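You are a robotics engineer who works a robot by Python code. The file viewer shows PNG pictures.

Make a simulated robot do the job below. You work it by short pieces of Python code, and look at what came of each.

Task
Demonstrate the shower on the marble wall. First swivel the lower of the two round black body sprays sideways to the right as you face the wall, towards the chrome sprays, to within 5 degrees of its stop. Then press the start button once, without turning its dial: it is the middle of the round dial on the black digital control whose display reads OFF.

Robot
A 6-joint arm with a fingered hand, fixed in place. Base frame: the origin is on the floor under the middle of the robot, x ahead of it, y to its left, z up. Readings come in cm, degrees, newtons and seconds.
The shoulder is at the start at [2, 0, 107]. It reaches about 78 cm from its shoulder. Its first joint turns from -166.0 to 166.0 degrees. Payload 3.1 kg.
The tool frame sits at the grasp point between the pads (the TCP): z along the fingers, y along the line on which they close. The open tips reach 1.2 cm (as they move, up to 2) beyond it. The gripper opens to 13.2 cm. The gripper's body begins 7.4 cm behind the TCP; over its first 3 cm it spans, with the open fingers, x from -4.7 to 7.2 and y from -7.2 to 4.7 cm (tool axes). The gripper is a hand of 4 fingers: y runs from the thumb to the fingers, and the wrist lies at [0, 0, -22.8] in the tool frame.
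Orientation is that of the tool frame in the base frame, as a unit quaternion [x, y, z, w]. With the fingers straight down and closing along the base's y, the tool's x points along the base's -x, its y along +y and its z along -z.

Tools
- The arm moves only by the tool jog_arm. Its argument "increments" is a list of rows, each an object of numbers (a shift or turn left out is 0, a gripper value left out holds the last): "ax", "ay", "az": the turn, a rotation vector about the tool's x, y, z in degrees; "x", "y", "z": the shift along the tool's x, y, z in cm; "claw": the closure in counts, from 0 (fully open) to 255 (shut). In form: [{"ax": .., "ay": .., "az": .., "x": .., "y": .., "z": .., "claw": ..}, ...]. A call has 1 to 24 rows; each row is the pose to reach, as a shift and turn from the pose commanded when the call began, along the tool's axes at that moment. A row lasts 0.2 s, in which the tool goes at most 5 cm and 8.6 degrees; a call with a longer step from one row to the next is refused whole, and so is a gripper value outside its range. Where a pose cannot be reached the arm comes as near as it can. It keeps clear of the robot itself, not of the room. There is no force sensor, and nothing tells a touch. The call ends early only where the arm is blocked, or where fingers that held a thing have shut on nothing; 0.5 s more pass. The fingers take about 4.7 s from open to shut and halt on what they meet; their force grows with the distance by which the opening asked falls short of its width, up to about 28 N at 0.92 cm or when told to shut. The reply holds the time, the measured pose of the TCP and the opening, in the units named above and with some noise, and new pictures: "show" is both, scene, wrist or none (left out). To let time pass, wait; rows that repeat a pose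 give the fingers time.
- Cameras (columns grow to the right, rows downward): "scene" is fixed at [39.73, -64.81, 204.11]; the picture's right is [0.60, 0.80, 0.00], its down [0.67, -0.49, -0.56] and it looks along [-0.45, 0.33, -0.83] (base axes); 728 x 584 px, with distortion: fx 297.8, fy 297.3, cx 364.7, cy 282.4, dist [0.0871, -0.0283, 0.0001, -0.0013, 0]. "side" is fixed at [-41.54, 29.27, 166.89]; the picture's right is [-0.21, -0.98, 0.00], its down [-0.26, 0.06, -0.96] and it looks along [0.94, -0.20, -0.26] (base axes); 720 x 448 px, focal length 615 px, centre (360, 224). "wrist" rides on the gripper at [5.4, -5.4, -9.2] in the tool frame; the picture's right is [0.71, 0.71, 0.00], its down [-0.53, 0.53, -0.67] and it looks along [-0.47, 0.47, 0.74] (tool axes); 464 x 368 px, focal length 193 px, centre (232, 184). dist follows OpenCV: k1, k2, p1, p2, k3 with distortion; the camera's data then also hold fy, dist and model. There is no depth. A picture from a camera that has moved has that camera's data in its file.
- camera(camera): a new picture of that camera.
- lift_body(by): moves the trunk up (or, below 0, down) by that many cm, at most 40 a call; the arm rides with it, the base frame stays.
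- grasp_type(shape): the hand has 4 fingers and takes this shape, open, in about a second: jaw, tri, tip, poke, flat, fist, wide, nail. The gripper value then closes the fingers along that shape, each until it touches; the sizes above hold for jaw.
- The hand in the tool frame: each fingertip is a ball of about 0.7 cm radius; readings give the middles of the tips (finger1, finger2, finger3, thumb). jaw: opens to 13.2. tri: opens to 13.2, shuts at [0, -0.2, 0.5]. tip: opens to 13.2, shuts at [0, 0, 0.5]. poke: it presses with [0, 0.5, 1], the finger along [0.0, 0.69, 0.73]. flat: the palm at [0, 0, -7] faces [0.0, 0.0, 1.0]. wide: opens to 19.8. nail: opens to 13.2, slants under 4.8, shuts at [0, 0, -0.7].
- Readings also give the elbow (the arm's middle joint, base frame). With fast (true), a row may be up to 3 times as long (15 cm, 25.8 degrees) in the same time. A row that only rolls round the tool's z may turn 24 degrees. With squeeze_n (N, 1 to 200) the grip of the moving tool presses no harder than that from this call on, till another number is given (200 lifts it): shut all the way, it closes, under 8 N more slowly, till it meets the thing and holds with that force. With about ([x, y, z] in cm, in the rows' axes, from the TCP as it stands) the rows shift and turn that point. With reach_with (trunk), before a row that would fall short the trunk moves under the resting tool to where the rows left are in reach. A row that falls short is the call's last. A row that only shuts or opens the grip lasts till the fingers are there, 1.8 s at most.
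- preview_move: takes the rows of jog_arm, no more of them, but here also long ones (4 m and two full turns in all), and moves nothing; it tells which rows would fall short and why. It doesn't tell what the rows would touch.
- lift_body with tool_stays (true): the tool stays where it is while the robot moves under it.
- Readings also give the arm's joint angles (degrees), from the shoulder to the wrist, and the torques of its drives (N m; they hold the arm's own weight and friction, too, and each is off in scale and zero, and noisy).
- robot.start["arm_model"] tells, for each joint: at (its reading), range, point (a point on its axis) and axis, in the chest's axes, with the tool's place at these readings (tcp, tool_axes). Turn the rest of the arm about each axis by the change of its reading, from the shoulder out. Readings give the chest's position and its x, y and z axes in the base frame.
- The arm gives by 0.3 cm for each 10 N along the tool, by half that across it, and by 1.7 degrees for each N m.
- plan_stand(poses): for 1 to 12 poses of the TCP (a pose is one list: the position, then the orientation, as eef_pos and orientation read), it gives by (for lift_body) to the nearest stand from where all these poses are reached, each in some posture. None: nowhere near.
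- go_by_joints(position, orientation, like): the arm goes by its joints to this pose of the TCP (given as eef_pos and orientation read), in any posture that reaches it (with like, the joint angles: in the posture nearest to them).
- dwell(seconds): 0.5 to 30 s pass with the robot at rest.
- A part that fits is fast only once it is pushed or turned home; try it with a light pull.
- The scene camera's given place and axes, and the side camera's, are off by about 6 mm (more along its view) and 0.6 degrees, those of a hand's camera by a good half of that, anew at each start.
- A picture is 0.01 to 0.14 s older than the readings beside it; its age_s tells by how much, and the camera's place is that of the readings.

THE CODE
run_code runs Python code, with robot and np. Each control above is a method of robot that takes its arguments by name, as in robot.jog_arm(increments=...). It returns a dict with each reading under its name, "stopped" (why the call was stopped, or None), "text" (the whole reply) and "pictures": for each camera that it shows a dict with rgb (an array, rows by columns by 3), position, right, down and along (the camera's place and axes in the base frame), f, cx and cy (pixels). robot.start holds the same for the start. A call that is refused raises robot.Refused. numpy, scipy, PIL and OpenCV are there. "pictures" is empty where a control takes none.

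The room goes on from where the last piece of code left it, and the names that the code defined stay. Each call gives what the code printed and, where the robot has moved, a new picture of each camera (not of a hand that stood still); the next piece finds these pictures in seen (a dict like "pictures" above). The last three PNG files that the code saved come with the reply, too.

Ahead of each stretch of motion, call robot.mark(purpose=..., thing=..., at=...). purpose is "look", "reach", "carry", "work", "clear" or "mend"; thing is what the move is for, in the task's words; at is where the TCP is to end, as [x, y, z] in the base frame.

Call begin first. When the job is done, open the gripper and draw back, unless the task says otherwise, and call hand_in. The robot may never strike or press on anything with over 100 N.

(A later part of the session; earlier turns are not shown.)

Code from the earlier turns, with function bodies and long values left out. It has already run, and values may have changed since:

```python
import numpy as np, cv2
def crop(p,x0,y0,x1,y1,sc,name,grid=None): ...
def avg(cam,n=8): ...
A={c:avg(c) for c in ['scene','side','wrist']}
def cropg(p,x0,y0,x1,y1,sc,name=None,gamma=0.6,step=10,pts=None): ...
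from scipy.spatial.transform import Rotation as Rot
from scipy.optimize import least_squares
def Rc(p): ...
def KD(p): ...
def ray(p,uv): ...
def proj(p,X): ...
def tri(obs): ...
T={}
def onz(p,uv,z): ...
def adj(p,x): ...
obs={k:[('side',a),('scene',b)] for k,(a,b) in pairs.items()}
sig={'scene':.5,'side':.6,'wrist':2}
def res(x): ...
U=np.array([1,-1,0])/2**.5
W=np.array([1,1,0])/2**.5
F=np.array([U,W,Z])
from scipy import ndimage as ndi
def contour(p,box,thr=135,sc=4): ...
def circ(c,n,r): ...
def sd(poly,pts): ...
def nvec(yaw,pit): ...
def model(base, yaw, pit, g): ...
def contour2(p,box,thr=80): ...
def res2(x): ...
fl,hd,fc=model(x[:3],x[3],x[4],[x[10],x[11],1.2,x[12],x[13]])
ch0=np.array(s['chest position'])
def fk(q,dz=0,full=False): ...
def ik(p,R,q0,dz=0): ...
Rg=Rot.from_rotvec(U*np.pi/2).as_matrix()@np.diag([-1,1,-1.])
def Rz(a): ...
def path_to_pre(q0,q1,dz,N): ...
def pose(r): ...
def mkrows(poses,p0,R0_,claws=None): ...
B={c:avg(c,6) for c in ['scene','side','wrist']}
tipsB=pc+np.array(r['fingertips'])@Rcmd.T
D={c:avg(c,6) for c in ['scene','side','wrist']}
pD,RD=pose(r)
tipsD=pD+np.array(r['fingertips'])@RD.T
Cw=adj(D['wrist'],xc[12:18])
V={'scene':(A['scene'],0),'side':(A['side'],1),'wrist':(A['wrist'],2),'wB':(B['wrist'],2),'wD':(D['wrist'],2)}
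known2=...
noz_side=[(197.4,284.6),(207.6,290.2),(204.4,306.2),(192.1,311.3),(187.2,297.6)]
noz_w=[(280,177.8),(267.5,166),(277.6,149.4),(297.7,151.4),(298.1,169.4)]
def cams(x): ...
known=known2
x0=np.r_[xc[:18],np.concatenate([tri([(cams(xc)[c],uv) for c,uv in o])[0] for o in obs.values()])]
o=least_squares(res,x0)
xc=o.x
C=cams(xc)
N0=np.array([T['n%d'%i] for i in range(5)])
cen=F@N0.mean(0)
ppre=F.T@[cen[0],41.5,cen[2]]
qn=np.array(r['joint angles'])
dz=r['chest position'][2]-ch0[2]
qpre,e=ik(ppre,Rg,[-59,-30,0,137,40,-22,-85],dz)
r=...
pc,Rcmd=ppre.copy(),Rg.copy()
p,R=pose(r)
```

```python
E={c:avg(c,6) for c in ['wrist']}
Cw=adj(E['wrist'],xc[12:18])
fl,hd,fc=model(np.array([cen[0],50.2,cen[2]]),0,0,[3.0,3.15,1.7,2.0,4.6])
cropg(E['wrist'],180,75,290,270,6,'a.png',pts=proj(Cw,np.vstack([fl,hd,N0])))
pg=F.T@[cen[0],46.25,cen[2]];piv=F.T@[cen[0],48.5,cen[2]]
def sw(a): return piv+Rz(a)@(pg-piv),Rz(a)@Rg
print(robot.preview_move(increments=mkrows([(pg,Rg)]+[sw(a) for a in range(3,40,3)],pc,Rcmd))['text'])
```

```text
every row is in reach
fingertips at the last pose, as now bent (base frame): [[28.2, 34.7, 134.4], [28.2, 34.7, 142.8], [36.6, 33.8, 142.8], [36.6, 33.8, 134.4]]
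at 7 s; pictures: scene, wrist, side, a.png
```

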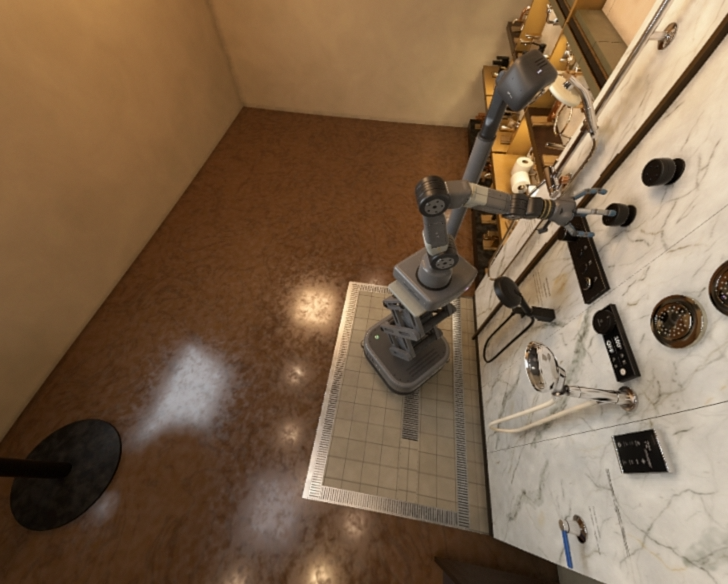

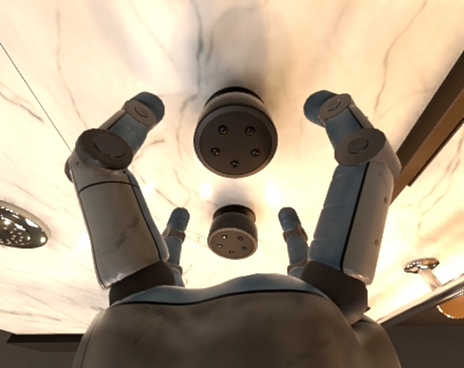

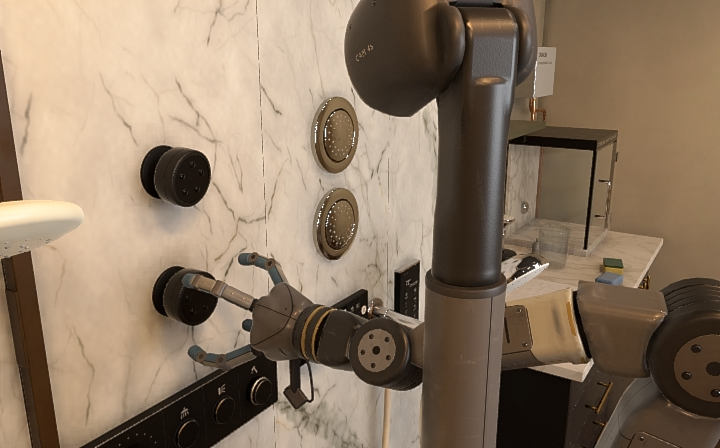

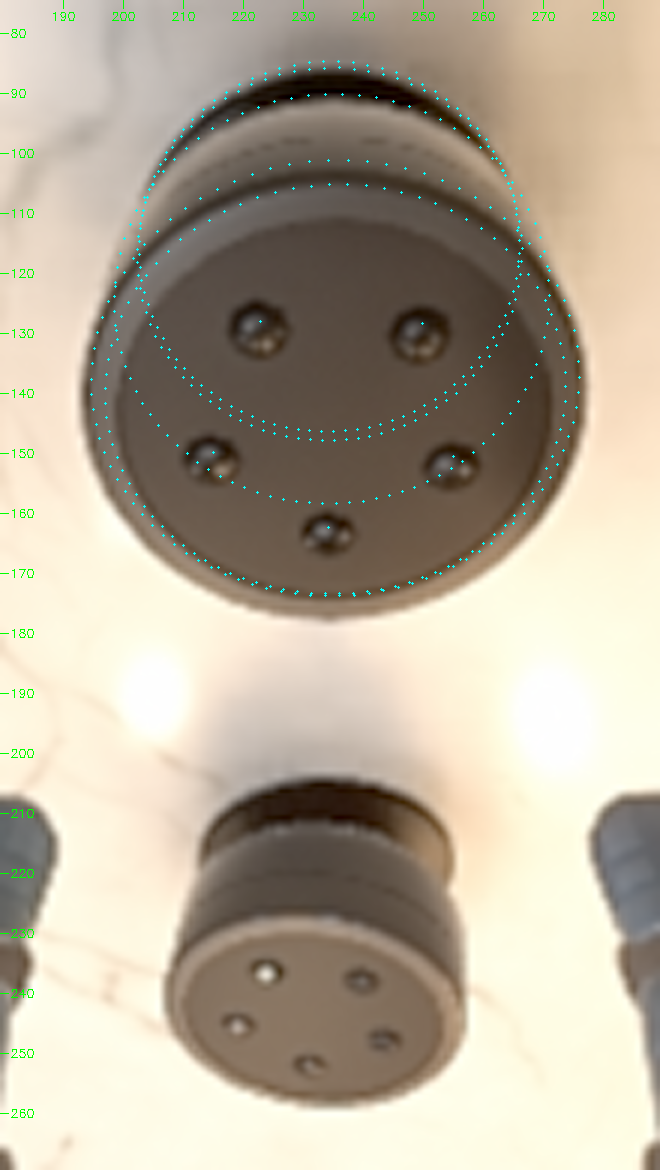

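```python
pg=F.T@[cen[0]+.03,46.05,cen[2]+.03];piv=F.T@[cen[0]+.03,48.4,cen[2]+.03]
def go(poses,claws=None,**kw):
    global pc,Rcmd,r
    r=robot.jog_arm(increments=mkrows(poses,pc,Rcmd,claws),**kw)
    pc,Rcmd=poses[-1];p,R=pose(r)
    print(r['text'],'\nstopped',r['stopped'],'\nwall frame',F@p,'err',F@(p-pc),'rot from Rg (u,w,z)',F@np.degrees(Rot.from_matrix(R@Rg.T).as_rotvec()))
    return r
robot.mark(purpose='reach',thing='lower black body spray',at=[float(v) for v in pg])
ps=[(pc+(pg-pc)*a,Rg) for a in (.2,.5,.75,.92,1,1)]
go(ps,[58,68,78,88,98,255],squeeze_n=15);
```

```text
time: 10.5
eef_pos: [30.85, 34.11, 138.64]
orientation: [-0.001, 0.706, 0.501, 0.501]
opening: 5.66
shape: jaw
fingertips: [[3.65, 0.05, 0.38], [0.03, 3.45, 0.58], [-3.2, 0.01, 0.41], [0.02, -3.33, 0.45]]
joint angles: [-54.8, -15.9, 0.0, 127.6, 24.6, -23.8, -67.8]
joint torques: [-0.92, -2.9, -0.24, -5.84, -0.48, -0.71, 0.14]
elbow: [-0.58, -3.59, 145.59]
joints allow a turn about the tool's z of: [240.0, -100.0]
trunk travel left (down, up): [-30.4, 8.1]
chest position: [0.08, -0.05, 118.06]
chest axes: [[1.0, 0.0, -0.0003], [0.0, 1.0, -0.0003], [0.0003, 0.0003, 1.0]] 
stopped None 
wall frame [ -2.31  45.93 138.64] err [ 0.12 -0.12  0.02] rot from Rg (u,w,z) [ 0.2  -0.08  0.08]
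at 10 s; pictures: scene, wrist, side
```

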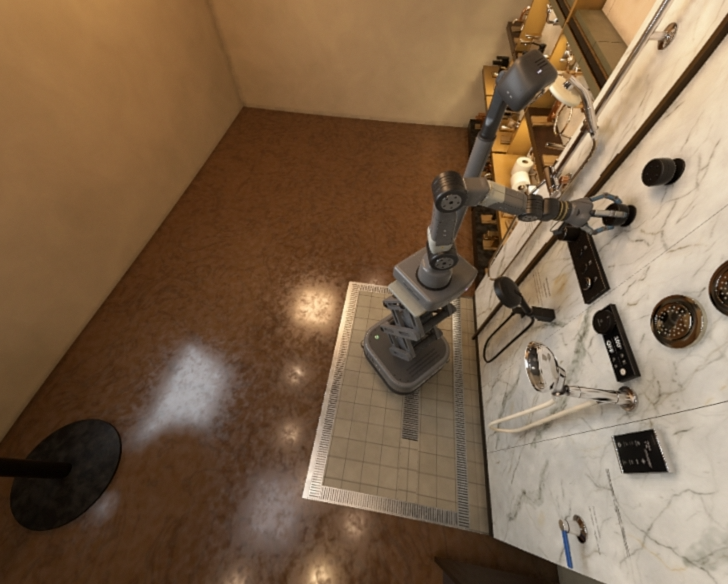

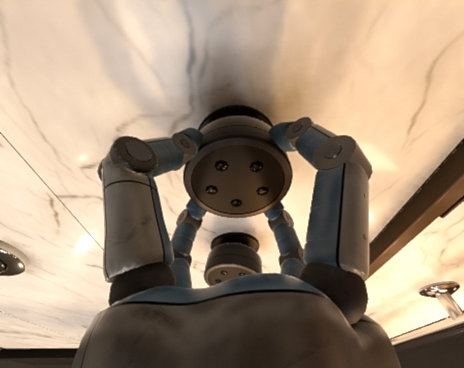

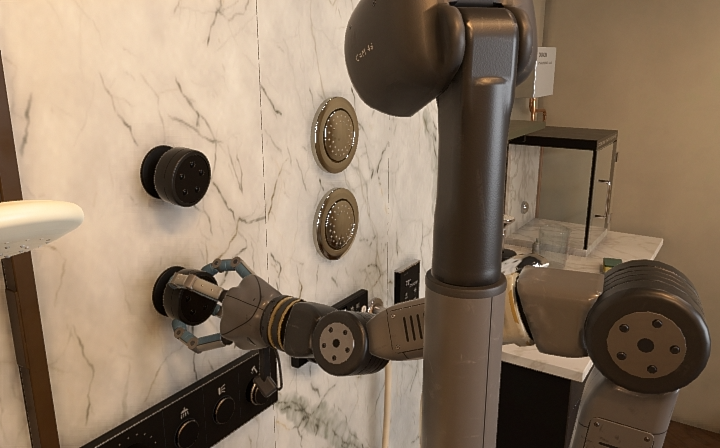

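```python
G={}
def snap(k):
    G[k]={c:avg(c,5) for c in ['wrist','side','scene']};G[k]['r']=r
    return G[k]
def nz(yaw,pit=0,pv=None):
    pv=piv if pv is None else pv
    R=Rz(yaw)@Rot.from_rotvec(-U*np.radians(pit)).as_matrix()
    return pv+(N0-pv)@R.T
def show(k,yaw,pit=0):
    g=G[k];n=nz(yaw,pit)
    cropg(g['wrist'],160,95,310,235,7,'a.png',pts=proj(adj(g['wrist'],xc[12:18]),n),gamma=.5)
    cropg(g['side'],145,250,250,350,9,'b.png',pts=proj(C['side'],n),gamma=.5)
snap(0);show(0,0)
```

```text
at 10 s; pictures: a.png, b.png
```

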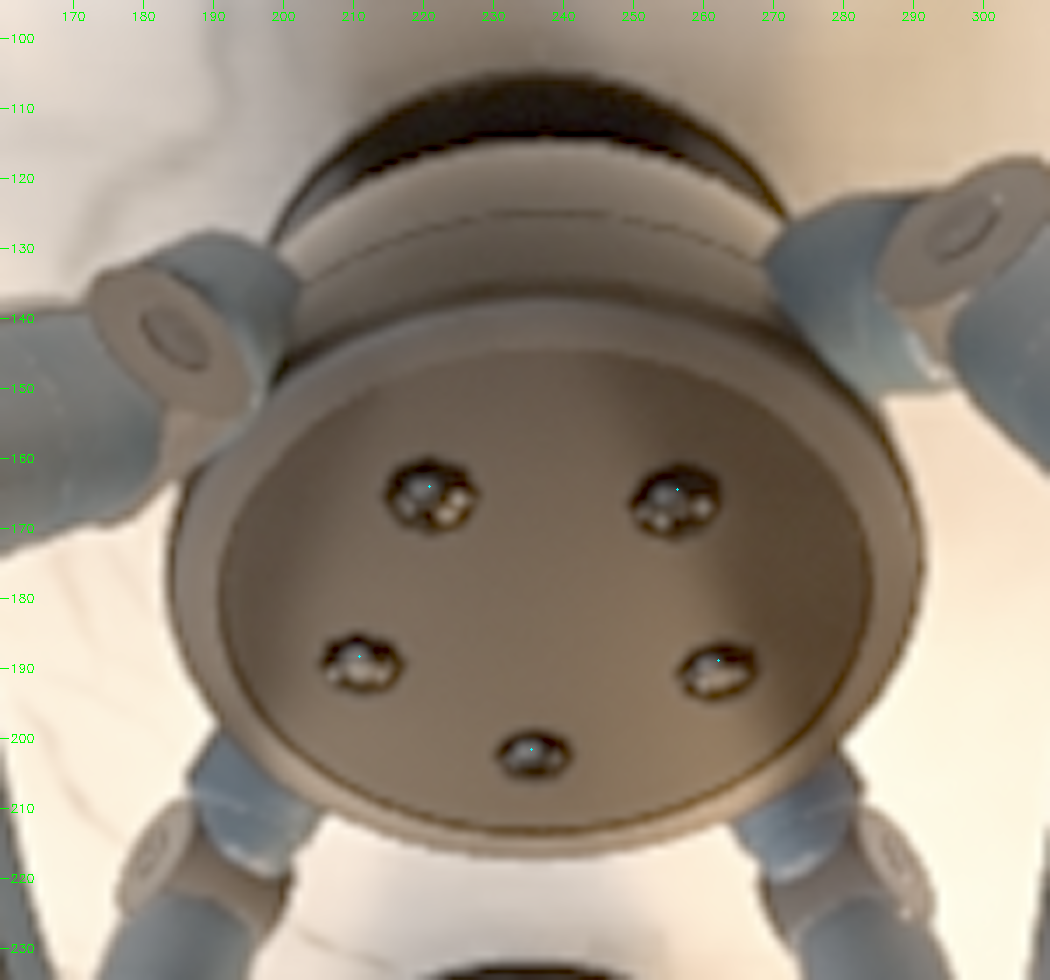

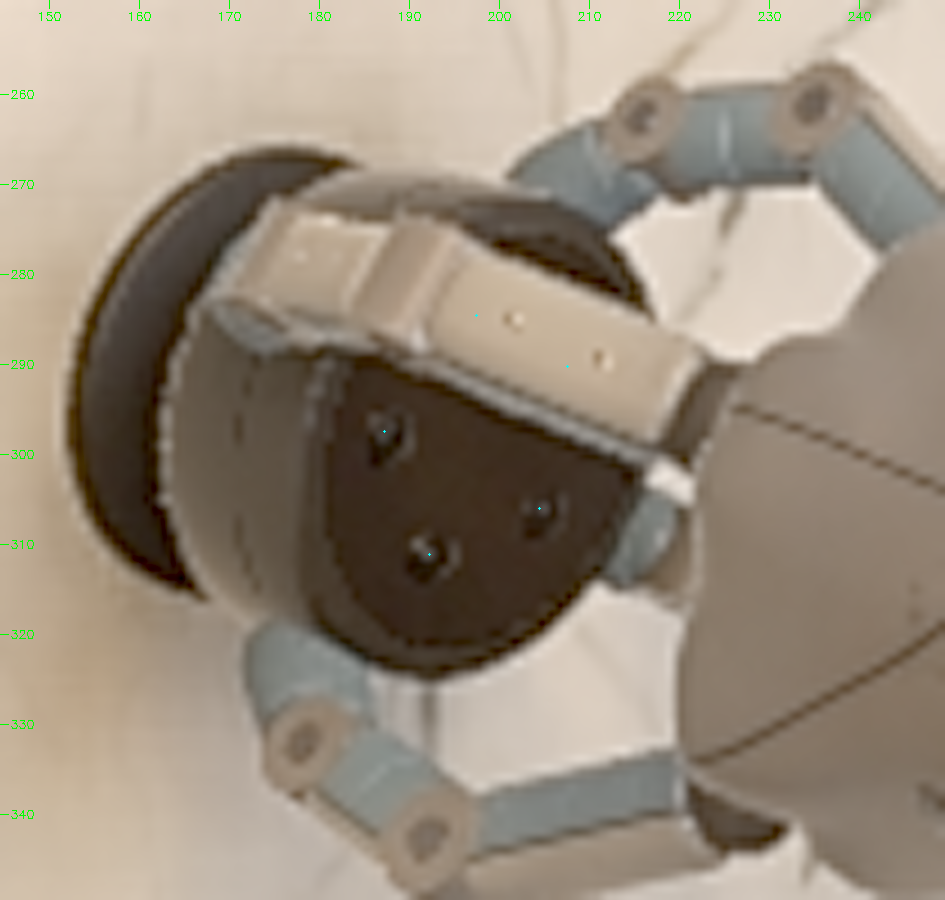

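```python
robot.mark(purpose='work',thing='lower black body spray',at=[float(v) for v in sw(15)[0]])
go([sw(a) for a in (1.5,4,7,10,13,15)])
snap(15);show(15,15)
```

```text
time: 12.2
eef_pos: [31.34, 33.89, 138.7]
orientation: [-0.091, 0.701, 0.561, 0.431]
opening: 5.65
shape: jaw
fingertips: [[3.65, 0.05, 0.38], [0.03, 3.45, 0.58], [-3.2, 0.01, 0.41], [0.02, -3.33, 0.45]]
joint angles: [-38.3, -14.3, 0.0, 126.2, -46.4, -30.4, -2.8]
joint torques: [-1.49, -3.84, -0.6, -5.54, -0.13, -0.89, 0.05]
elbow: [-0.68, -2.24, 145.58]
joints allow a turn about the tool's z of: [170.0, -170.0]
trunk travel left (down, up): [-30.4, 8.1]
chest position: [0.09, -0.07, 118.06]
chest axes: [[1.0, -0.0001, -0.0003], [0.0001, 1.0, -0.0002], [0.0003, 0.0002, 1.0]] 
stopped None 
wall frame [ -1.8   46.12 138.7 ] err [ 0.01 -0.01  0.08] rot from Rg (u,w,z) [ 0.04  0.08 14.86]
at 12 s; pictures: scene, wrist, side, a.png, b.png
```

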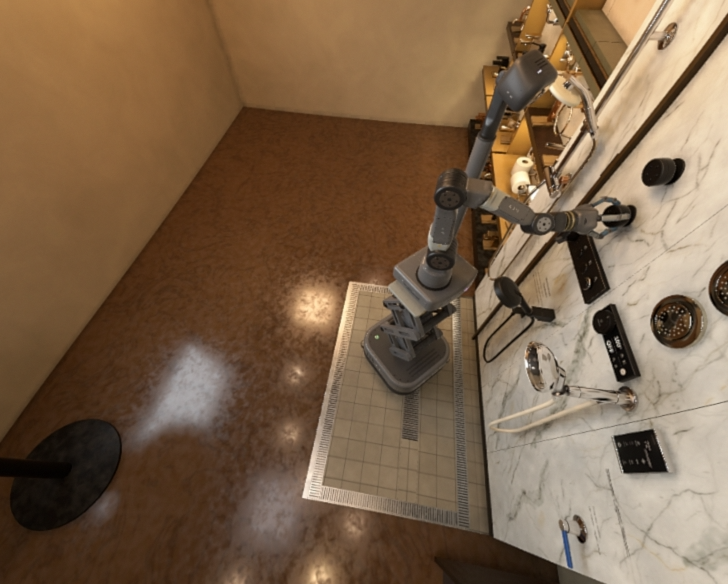

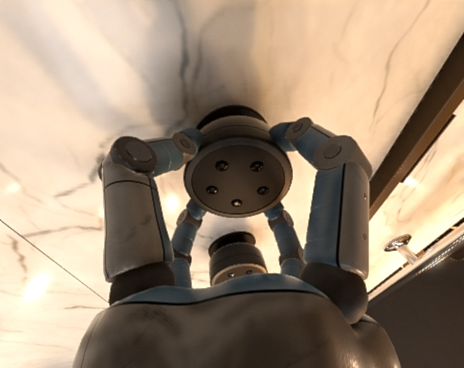

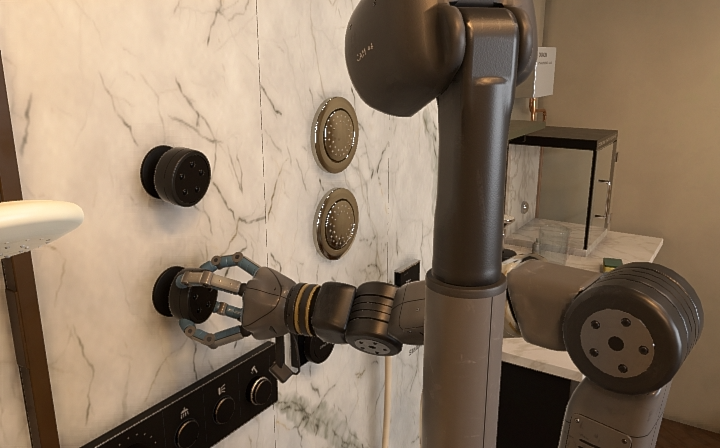

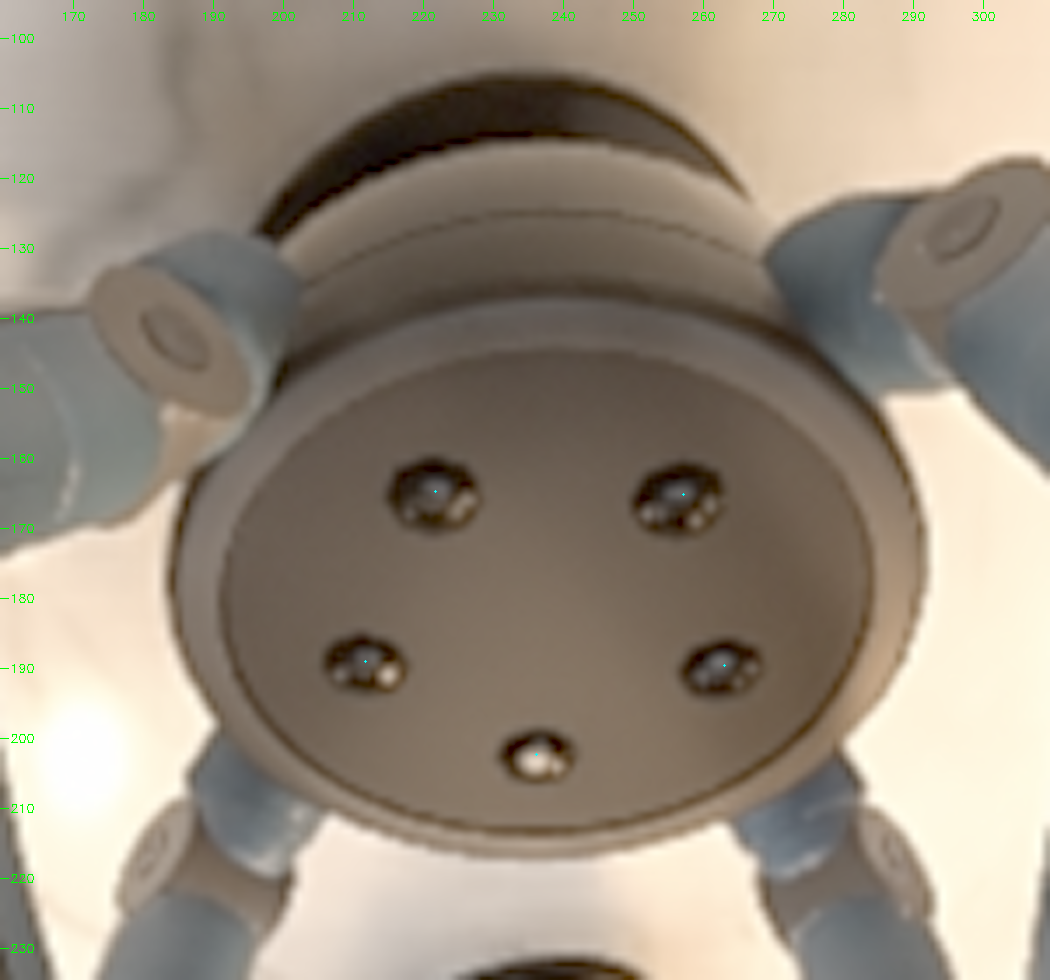

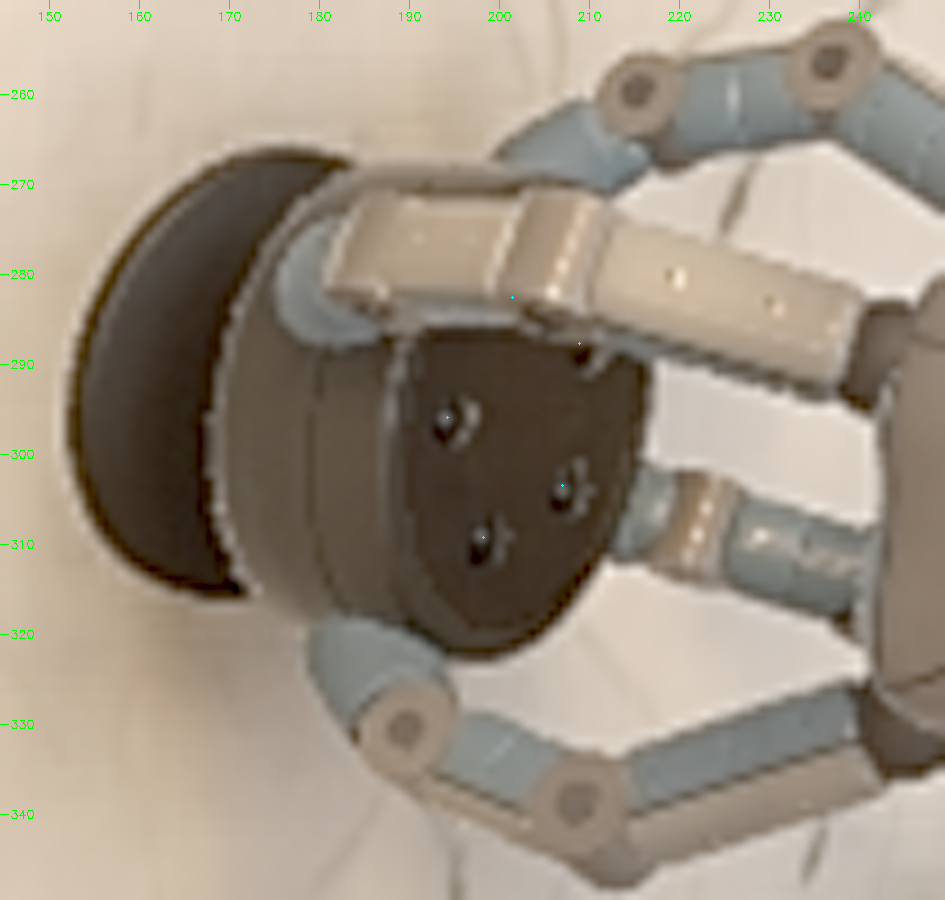

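```python
robot.mark(purpose='work',thing='lower black body spray',at=[float(v) for v in sw(23)[0]])
go([sw(a) for a in (17,19,21,23)])
snap(23);show(23,23)
def nozzles(p,guess):
    g=p['rgbf'].mean(2);bg=ndi.median_filter(g,size=21);out=[]
    d=np.clip(1-g/np.maximum(bg,1),0,1)
    for q in guess:
        x0,y0=int(round(q[0]))-10,int(round(q[1]))-7
        c=cv2.resize(d[y0:y0+15,x0:x0+21],None,fx=6,fy=6,interpolation=cv2.INTER_CUBIC)
        ys,xs=np.nonzero(c>.35);h=cv2.convexHull(np.c_[xs,ys].astype(np.int32));m=cv2.moments(h)
        out.append([(m['m10']/m['m00']+.5)/6-.5+x0,(m['m01']/m['m00']+.5)/6-.5+y0])
    return np.array(out)
g0=np.array([(236,202.3),(211.3,189.3),(221.2,165.4),(256,166.2),(262,190.4)])
for k in G: print(k,nozzles(G[k]['wrist'],g0).ravel())
```

```text
time: 13.5
eef_pos: [31.51, 33.77, 138.72]
orientation: [-0.136, 0.695, 0.587, 0.393]
opening: 5.62
shape: jaw
fingertips: [[3.65, 0.05, 0.38], [0.03, 3.45, 0.58], [-3.1, -0.05, 0.45], [0.01, -3.28, 0.4]]
joint angles: [-31.2, -11.2, 0.0, 123.3, -62.9, -41.6, 10.6]
joint torques: [-0.38, -3.3, -0.46, -6.2, 0.26, -0.51, 0.09]
elbow: [0.39, -1.2, 145.74]
joints allow a turn about the tool's z of: [160.0, -180.0]
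trunk travel left (down, up): [-30.4, 8.1]
chest position: [0.02, -0.08, 118.06]
chest axes: [[1.0, 0.0, 0.0003], [0.0, 1.0, -0.0001], [-0.0003, 0.0001, 1.0]] 
stopped None 
wall frame [ -1.6   46.16 138.72] err [-0.09 -0.08  0.1 ] rot from Rg (u,w,z) [-0.17  0.1  22.27]
0 [235.89 202.43 211.34 189.31 221.11 165.31 255.95 166.01 262.08 190.44]
15 [236.23 202.48 211.72 189.42 221.36 165.26 256.46 165.9  262.38 190.03]
23 [239.64 200.03 215.65 189.37 225.57 163.98 259.48 162.54 266.68 188.61]
at 13 s; pictures: scene, wrist, side, a.png, b.png
```

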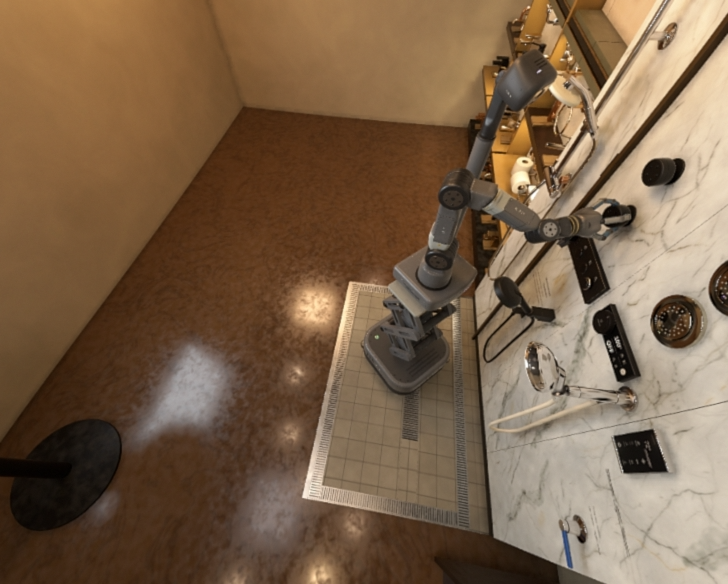

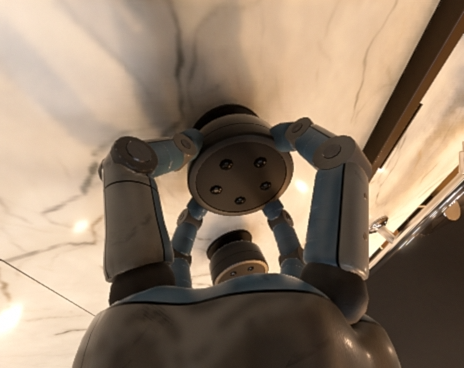

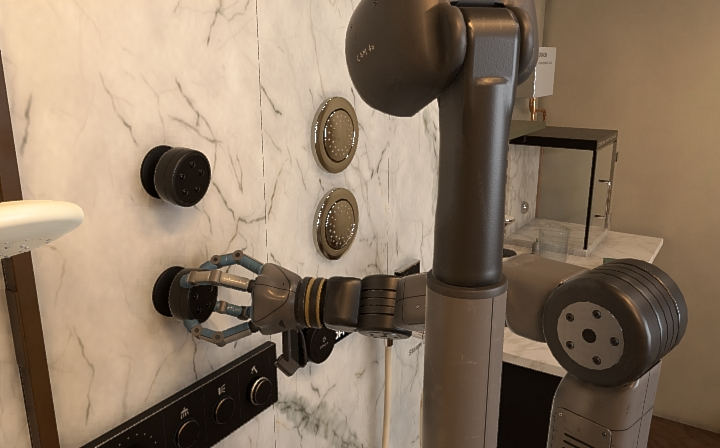

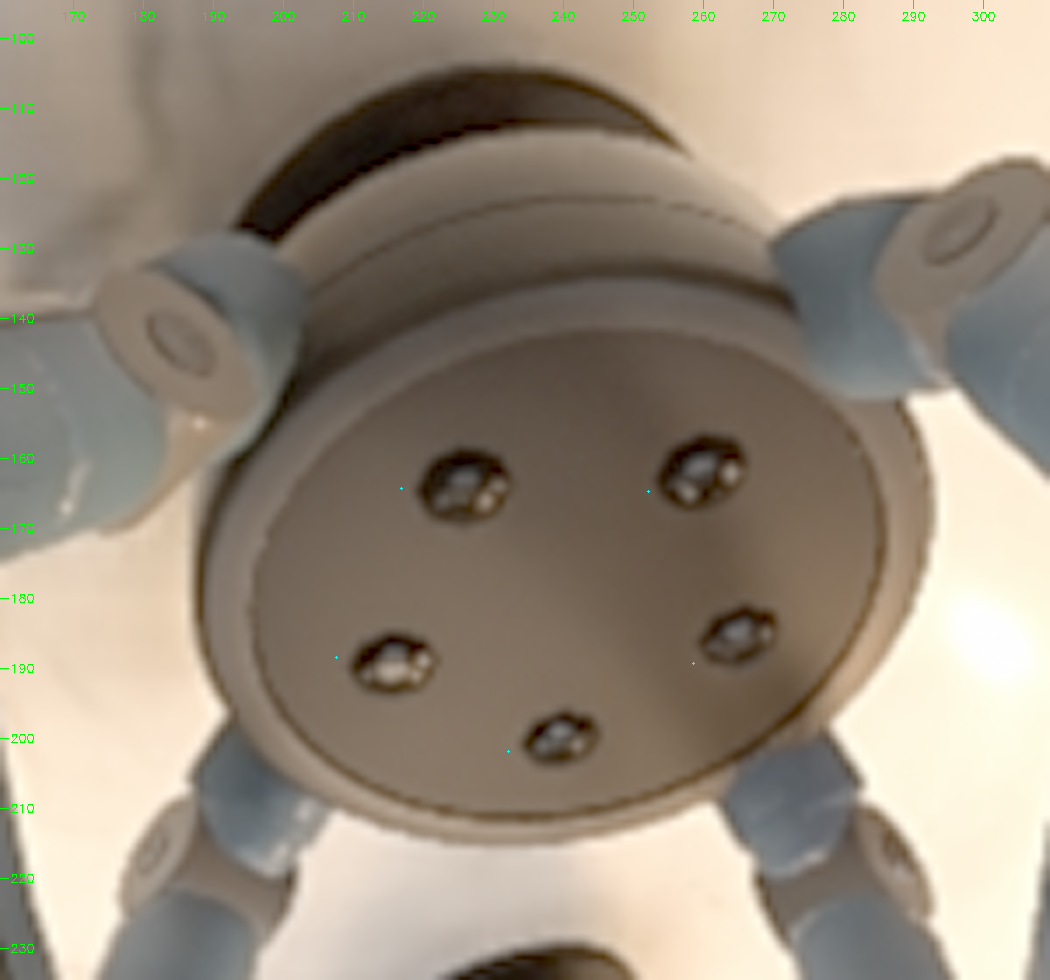

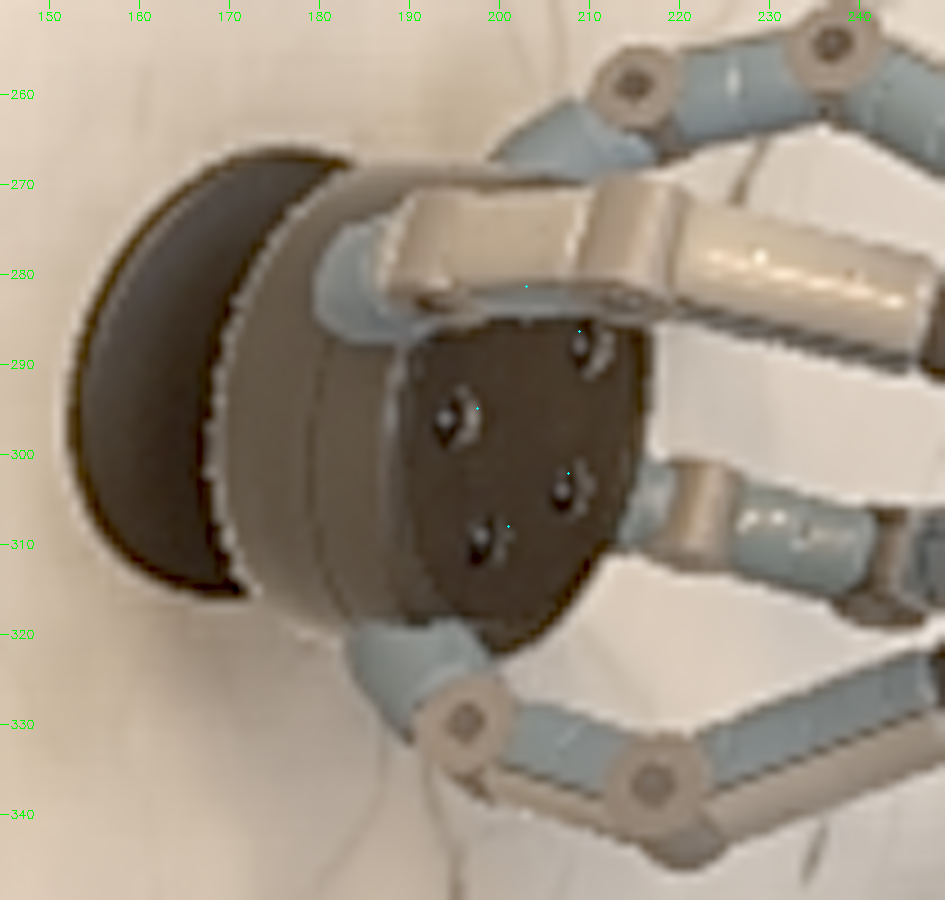

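```python
robot.mark(purpose='clear',thing='lower black body spray',at=[float(v) for v in pc])
go([(pc,Rcmd)],[92])
snap('rel');show('rel',15)
```

```text
time: 14.6
eef_pos: [31.68, 33.79, 138.67]
orientation: [-0.14, 0.693, 0.589, 0.391]
opening: 8.48
shape: jaw
fingertips: [[5.0, 0.05, 0.53], [-0.06, 4.89, 0.63], [-4.84, 0.01, 0.66], [0.05, -4.88, 0.54]]
joint angles: [-30.9, -10.7, 0.0, 122.8, -63.3, -42.2, 10.9]
joint torques: [-0.48, -4.01, -0.37, -5.4, 0.14, -0.59, 0.09]
elbow: [0.57, -1.0, 145.74]
joints allow a turn about the tool's z of: [160.0, -180.0]
trunk travel left (down, up): [-30.4, 8.1]
chest position: [0.08, -0.03, 118.06]
chest axes: [[1.0, 0.0, -0.0002], [0.0, 1.0, -0.0005], [0.0002, 0.0005, 1.0]] 
stopped None 
wall frame [ -1.49  46.29 138.67] err [0.01 0.06 0.05] rot from Rg (u,w,z) [-0.    0.   22.84]
at 15 s; pictures: scene, wrist, side, a.png, b.png
```

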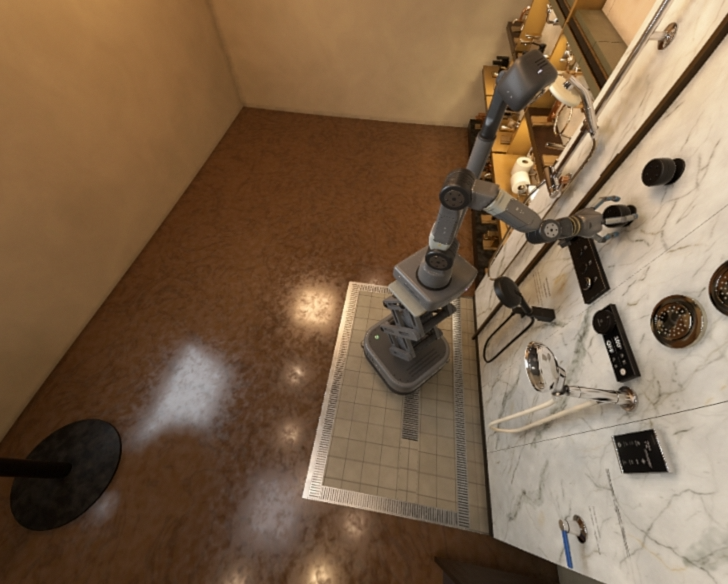

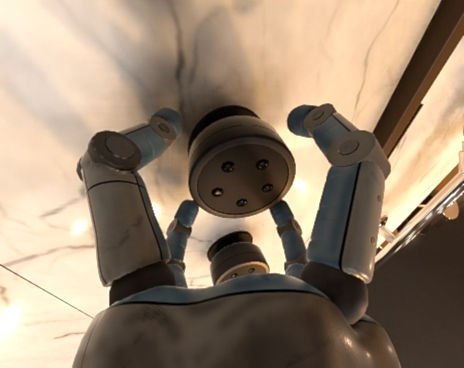

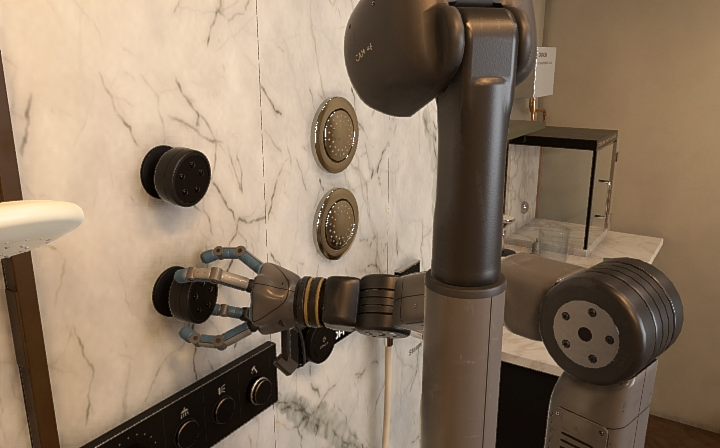

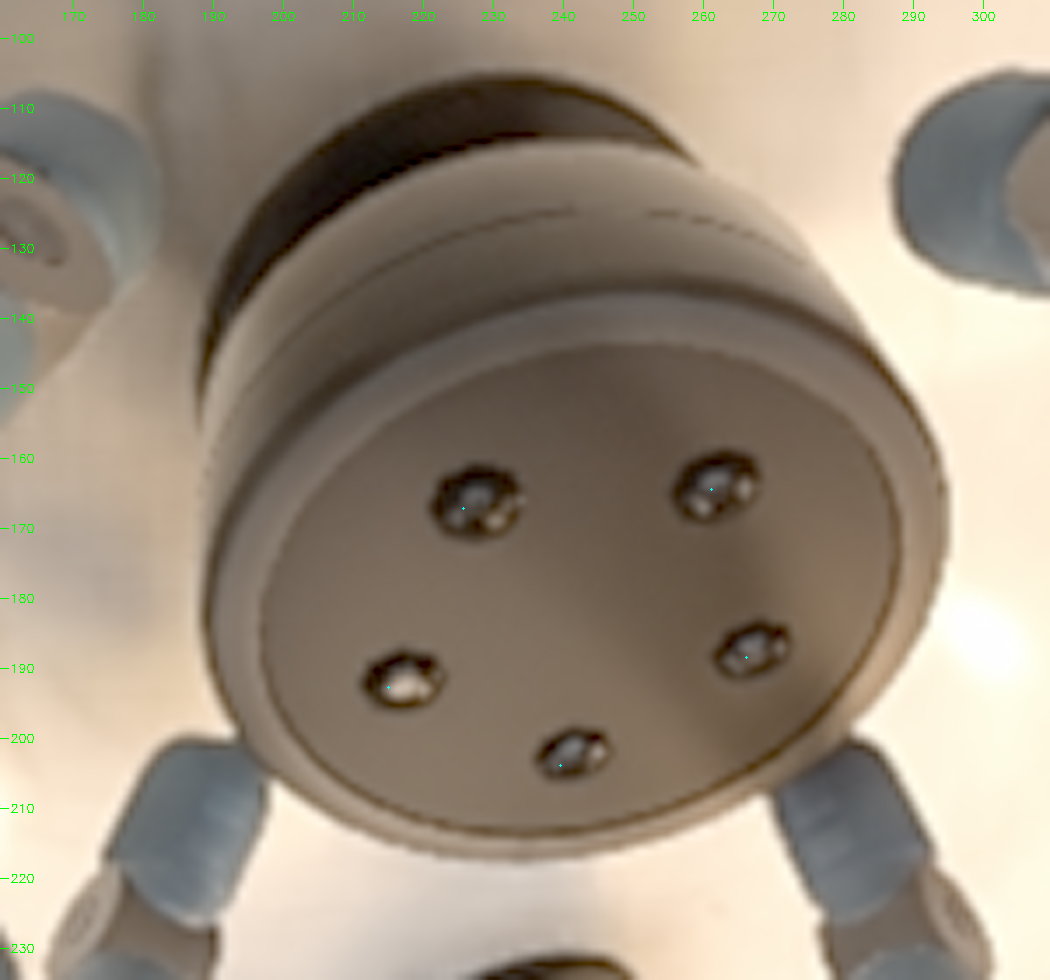

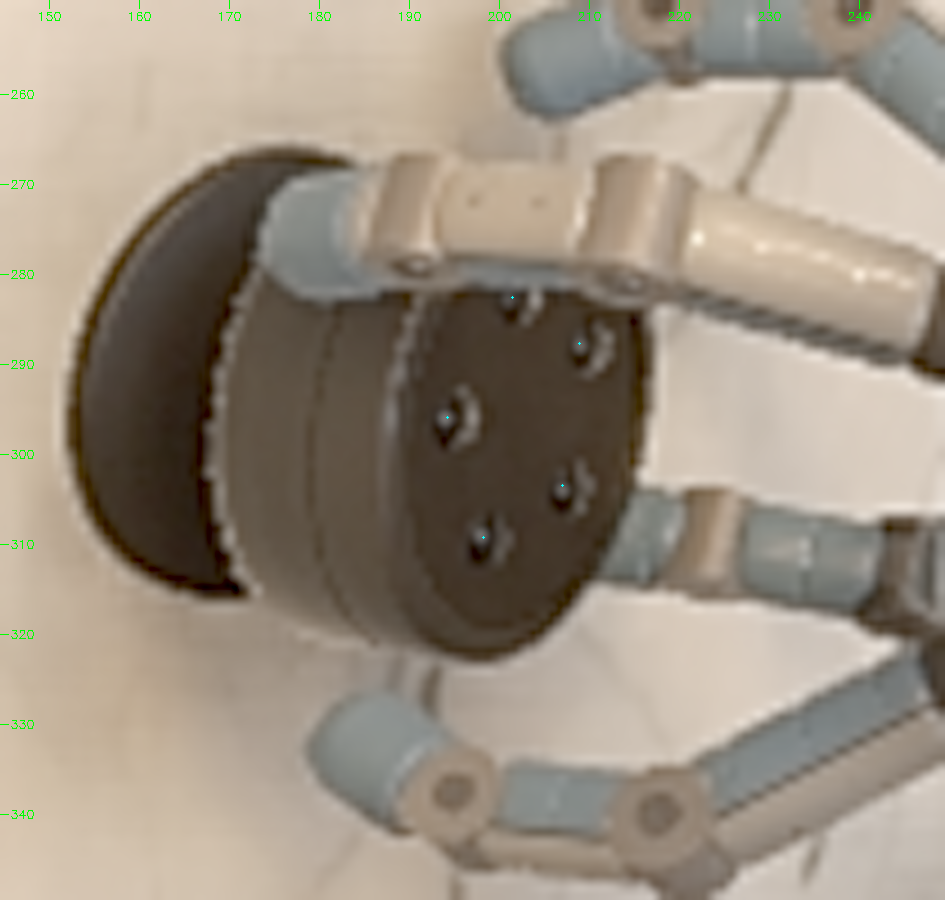

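```python
btn=np.array([24.31,46.63,121.7])
pd_=F.T@[btn[0],41.0,btn[2]]
zt=Rcmd[:,2]
P0=pc.copy();P1=P0-zt*9;P2=F.T@[4,38.5,138];P3=F.T@[btn[0]-2,39,btn[2]+1];P4=pd_
from math import comb
bz=lambda t: sum(comb(4,i)*t**i*(1-t)**(4-i)*p for i,p in enumerate([P0,P1,P2,P3,P4]))
tt=np.linspace(0,1,400);cur=np.array([bz(t) for t in tt]);L=np.r_[0,np.cumsum(np.linalg.norm(np.diff(cur,axis=0),axis=1))]
N=17;ps=[];q=np.array(r['joint angles']);ftn=np.array(r['fingertips']);n15=nvec(15,0)
for i in range(1,N+1):
    t=i/N;a=(.3*t+.7*(3*t*t-2*t**3))*L[-1];p=bz(np.interp(a,L,tt))
    b=np.clip((a-3)/(L[-1]-3),0,1);R=Rz(23*(1-b))@Rg;ps.append((p,R))
    q,e=ik(p,R,q,dz);tp=p+ftn@R.T-piv;axl=tp@n15;rad=np.linalg.norm(tp-np.outer(axl,n15),axis=1)
    cl=np.hypot(np.clip(axl-3.2,0,None),np.clip(rad-3.2,0,None))-.7
    print(F@p,q,'clear %.1f'%cl.min())
print(robot.preview_move(increments=mkrows(ps,pc,Rcmd))['text'])
```

```text
[ -1.17  45.46 138.62] [-29.7  -12.09   0.   123.68 -65.01 -43.14  12.43] clear 0.7
[ -0.61  44.29 138.59] [-27.58 -14.14   0.   125.56 -66.78 -44.86  13.81] clear 1.0
[  0.24  42.85 138.47] [-24.78 -16.78   0.   128.07 -68.45 -46.7   15.06] clear 2.1
[  1.53  41.38 138.06] [-21.18 -19.41   0.   131.05 -69.58 -48.69  15.57] clear 3.6
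[  3.28  40.25 137.19] [-16.56 -20.49   0.   133.77 -70.23 -51.83  14.81] clear 5.1
[  5.31  39.58 135.94] [-11.85 -19.76   0.   135.97 -70.07 -55.3   12.5 ] clear 6.1
[  7.45  39.24 134.47] [ -7.58 -17.62   0.   137.62 -69.34 -58.57   9.12] clear 6.9
[  9.64  39.1  132.88] [ -3.86 -14.47   0.   138.72 -68.29 -61.49   5.16] clear 8.0
[ 11.83  39.09 131.23] [ -0.69 -10.6    0.   139.28 -67.06 -64.04   0.96] clear 9.7
[ 13.98  39.17 129.58] [  1.95  -6.3    0.   139.29 -65.76 -66.23  -3.18] clear 11.6
[ 16.05  39.31 127.97] [  4.11  -1.81   0.   138.79 -64.43 -68.07  -7.03] clear 13.7
[ 18.    39.5  126.45] [  5.82   2.62   0.   137.88 -63.13 -69.56 -10.44] clear 15.7
[ 19.78  39.73 125.06] [  7.13   6.77   0.   136.64 -61.89 -70.72 -13.3 ] clear 17.7
[ 21.35  39.99 123.84] [  8.06  10.48   0.   135.22 -60.72 -71.55 -15.57] clear 19.5
[ 22.66  40.29 122.84] [  8.65  13.61   0.   133.74 -59.67 -72.07 -17.26] clear 21.0
[ 23.67  40.62 122.11] [  8.89  16.01   0.   132.35 -58.73 -72.26 -18.38] clear 22.1
[ 24.31  41.   121.7 ] [  8.73  17.54   0.   131.19 -57.89 -72.11 -18.93] clear 22.8
every row is in reach
fingertips at the last pose, as now bent (base frame): [[44.0, 14.7, 118.2], [44.2, 14.7, 125.2], [49.1, 9.8, 125.2], [49.0, 9.7, 118.2]]
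at 15 s; pictures: scene, wrist, side
```

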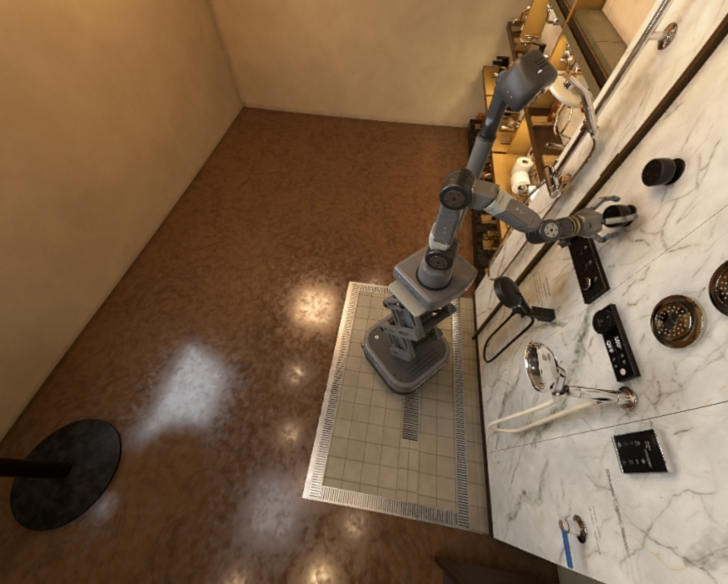

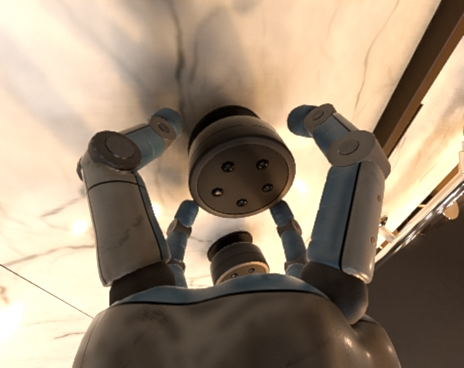

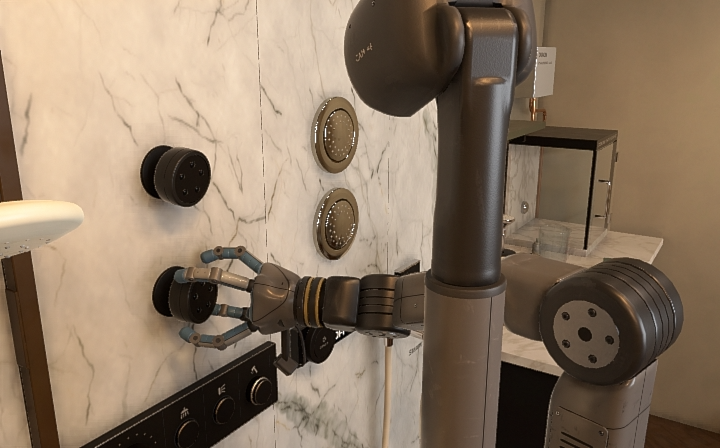

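```python
robot.mark(purpose='reach',thing='start button',at=[float(v) for v in pd_])
go(ps,[82,74]+[None]*15)
if r['stopped'] is None and np.linalg.norm(pose(r)[0]-pd_)<.5:
    r=robot.grasp_type(shape='poke');print(r['text'])
snap('pre');show('pre',15)
cropg(G['pre']['wrist'],110,70,330,230,5,'a.png',pts=proj(adj(G['pre']['wrist'],xc[12:18]),np.array([T[k] for k in ['dial_icon','dial_tick','white','i1','i4']])))
```

```text
time: 18.5
eef_pos: [46.29, 11.89, 121.69]
orientation: [-0.003, 0.707, 0.499, 0.5]
opening: 9.14
shape: jaw
fingertips: [[5.32, 0.04, 0.56], [0.02, 5.26, 0.58], [-5.23, 0.01, 0.58], [-0.02, -5.31, 0.45]]
joint angles: [8.9, 18.1, 0.0, 131.1, -58.0, -72.4, -19.4]
joint torques: [-0.71, -7.39, -0.22, -3.54, 0.05, -0.75, 0.06]
elbow: [13.55, -1.6, 143.13]
joints allow a turn about the tool's z of: [190.0, -150.0]
trunk travel left (down, up): [-30.4, 8.1]
chest position: [0.1, -0.05, 118.06]
chest axes: [[1.0, 0.0, -0.0004], [0.0, 1.0, -0.0003], [0.0004, 0.0003, 1.0]] 
stopped None 
wall frame [ 24.32  41.14 121.69] err [ 0.01  0.14 -0.01] rot from Rg (u,w,z) [-0.05 -0.3   0.19]
time: 20.1
eef_pos: [46.28, 11.89, 121.7]
orientation: [-0.002, 0.708, 0.5, 0.499]
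opening: 0.02
shape: poke
fingertips: [[1.8, -0.04, -2.4], [0.04, 1.72, -2.46], [-1.77, -0.06, -2.34], [-0.03, 0.45, 0.29]]
joint angles: [8.9, 18.1, 0.0, 131.1, -58.0, -72.4, -19.4]
joint torques: [-0.85, -7.23, -0.32, -3.85, 0.11, -0.81, 0.08]
elbow: [13.55, -1.6, 143.13]
trunk travel left (down, up): [-30.4, 8.1]
chest position: [0.1, -0.05, 118.06]
chest axes: [[1.0, 0.0, -0.0005], [0.0, 1.0, -0.0003], [0.0005, 0.0003, 1.0]]
at 20 s; pictures: scene, wrist, side, b.png, a.png
```

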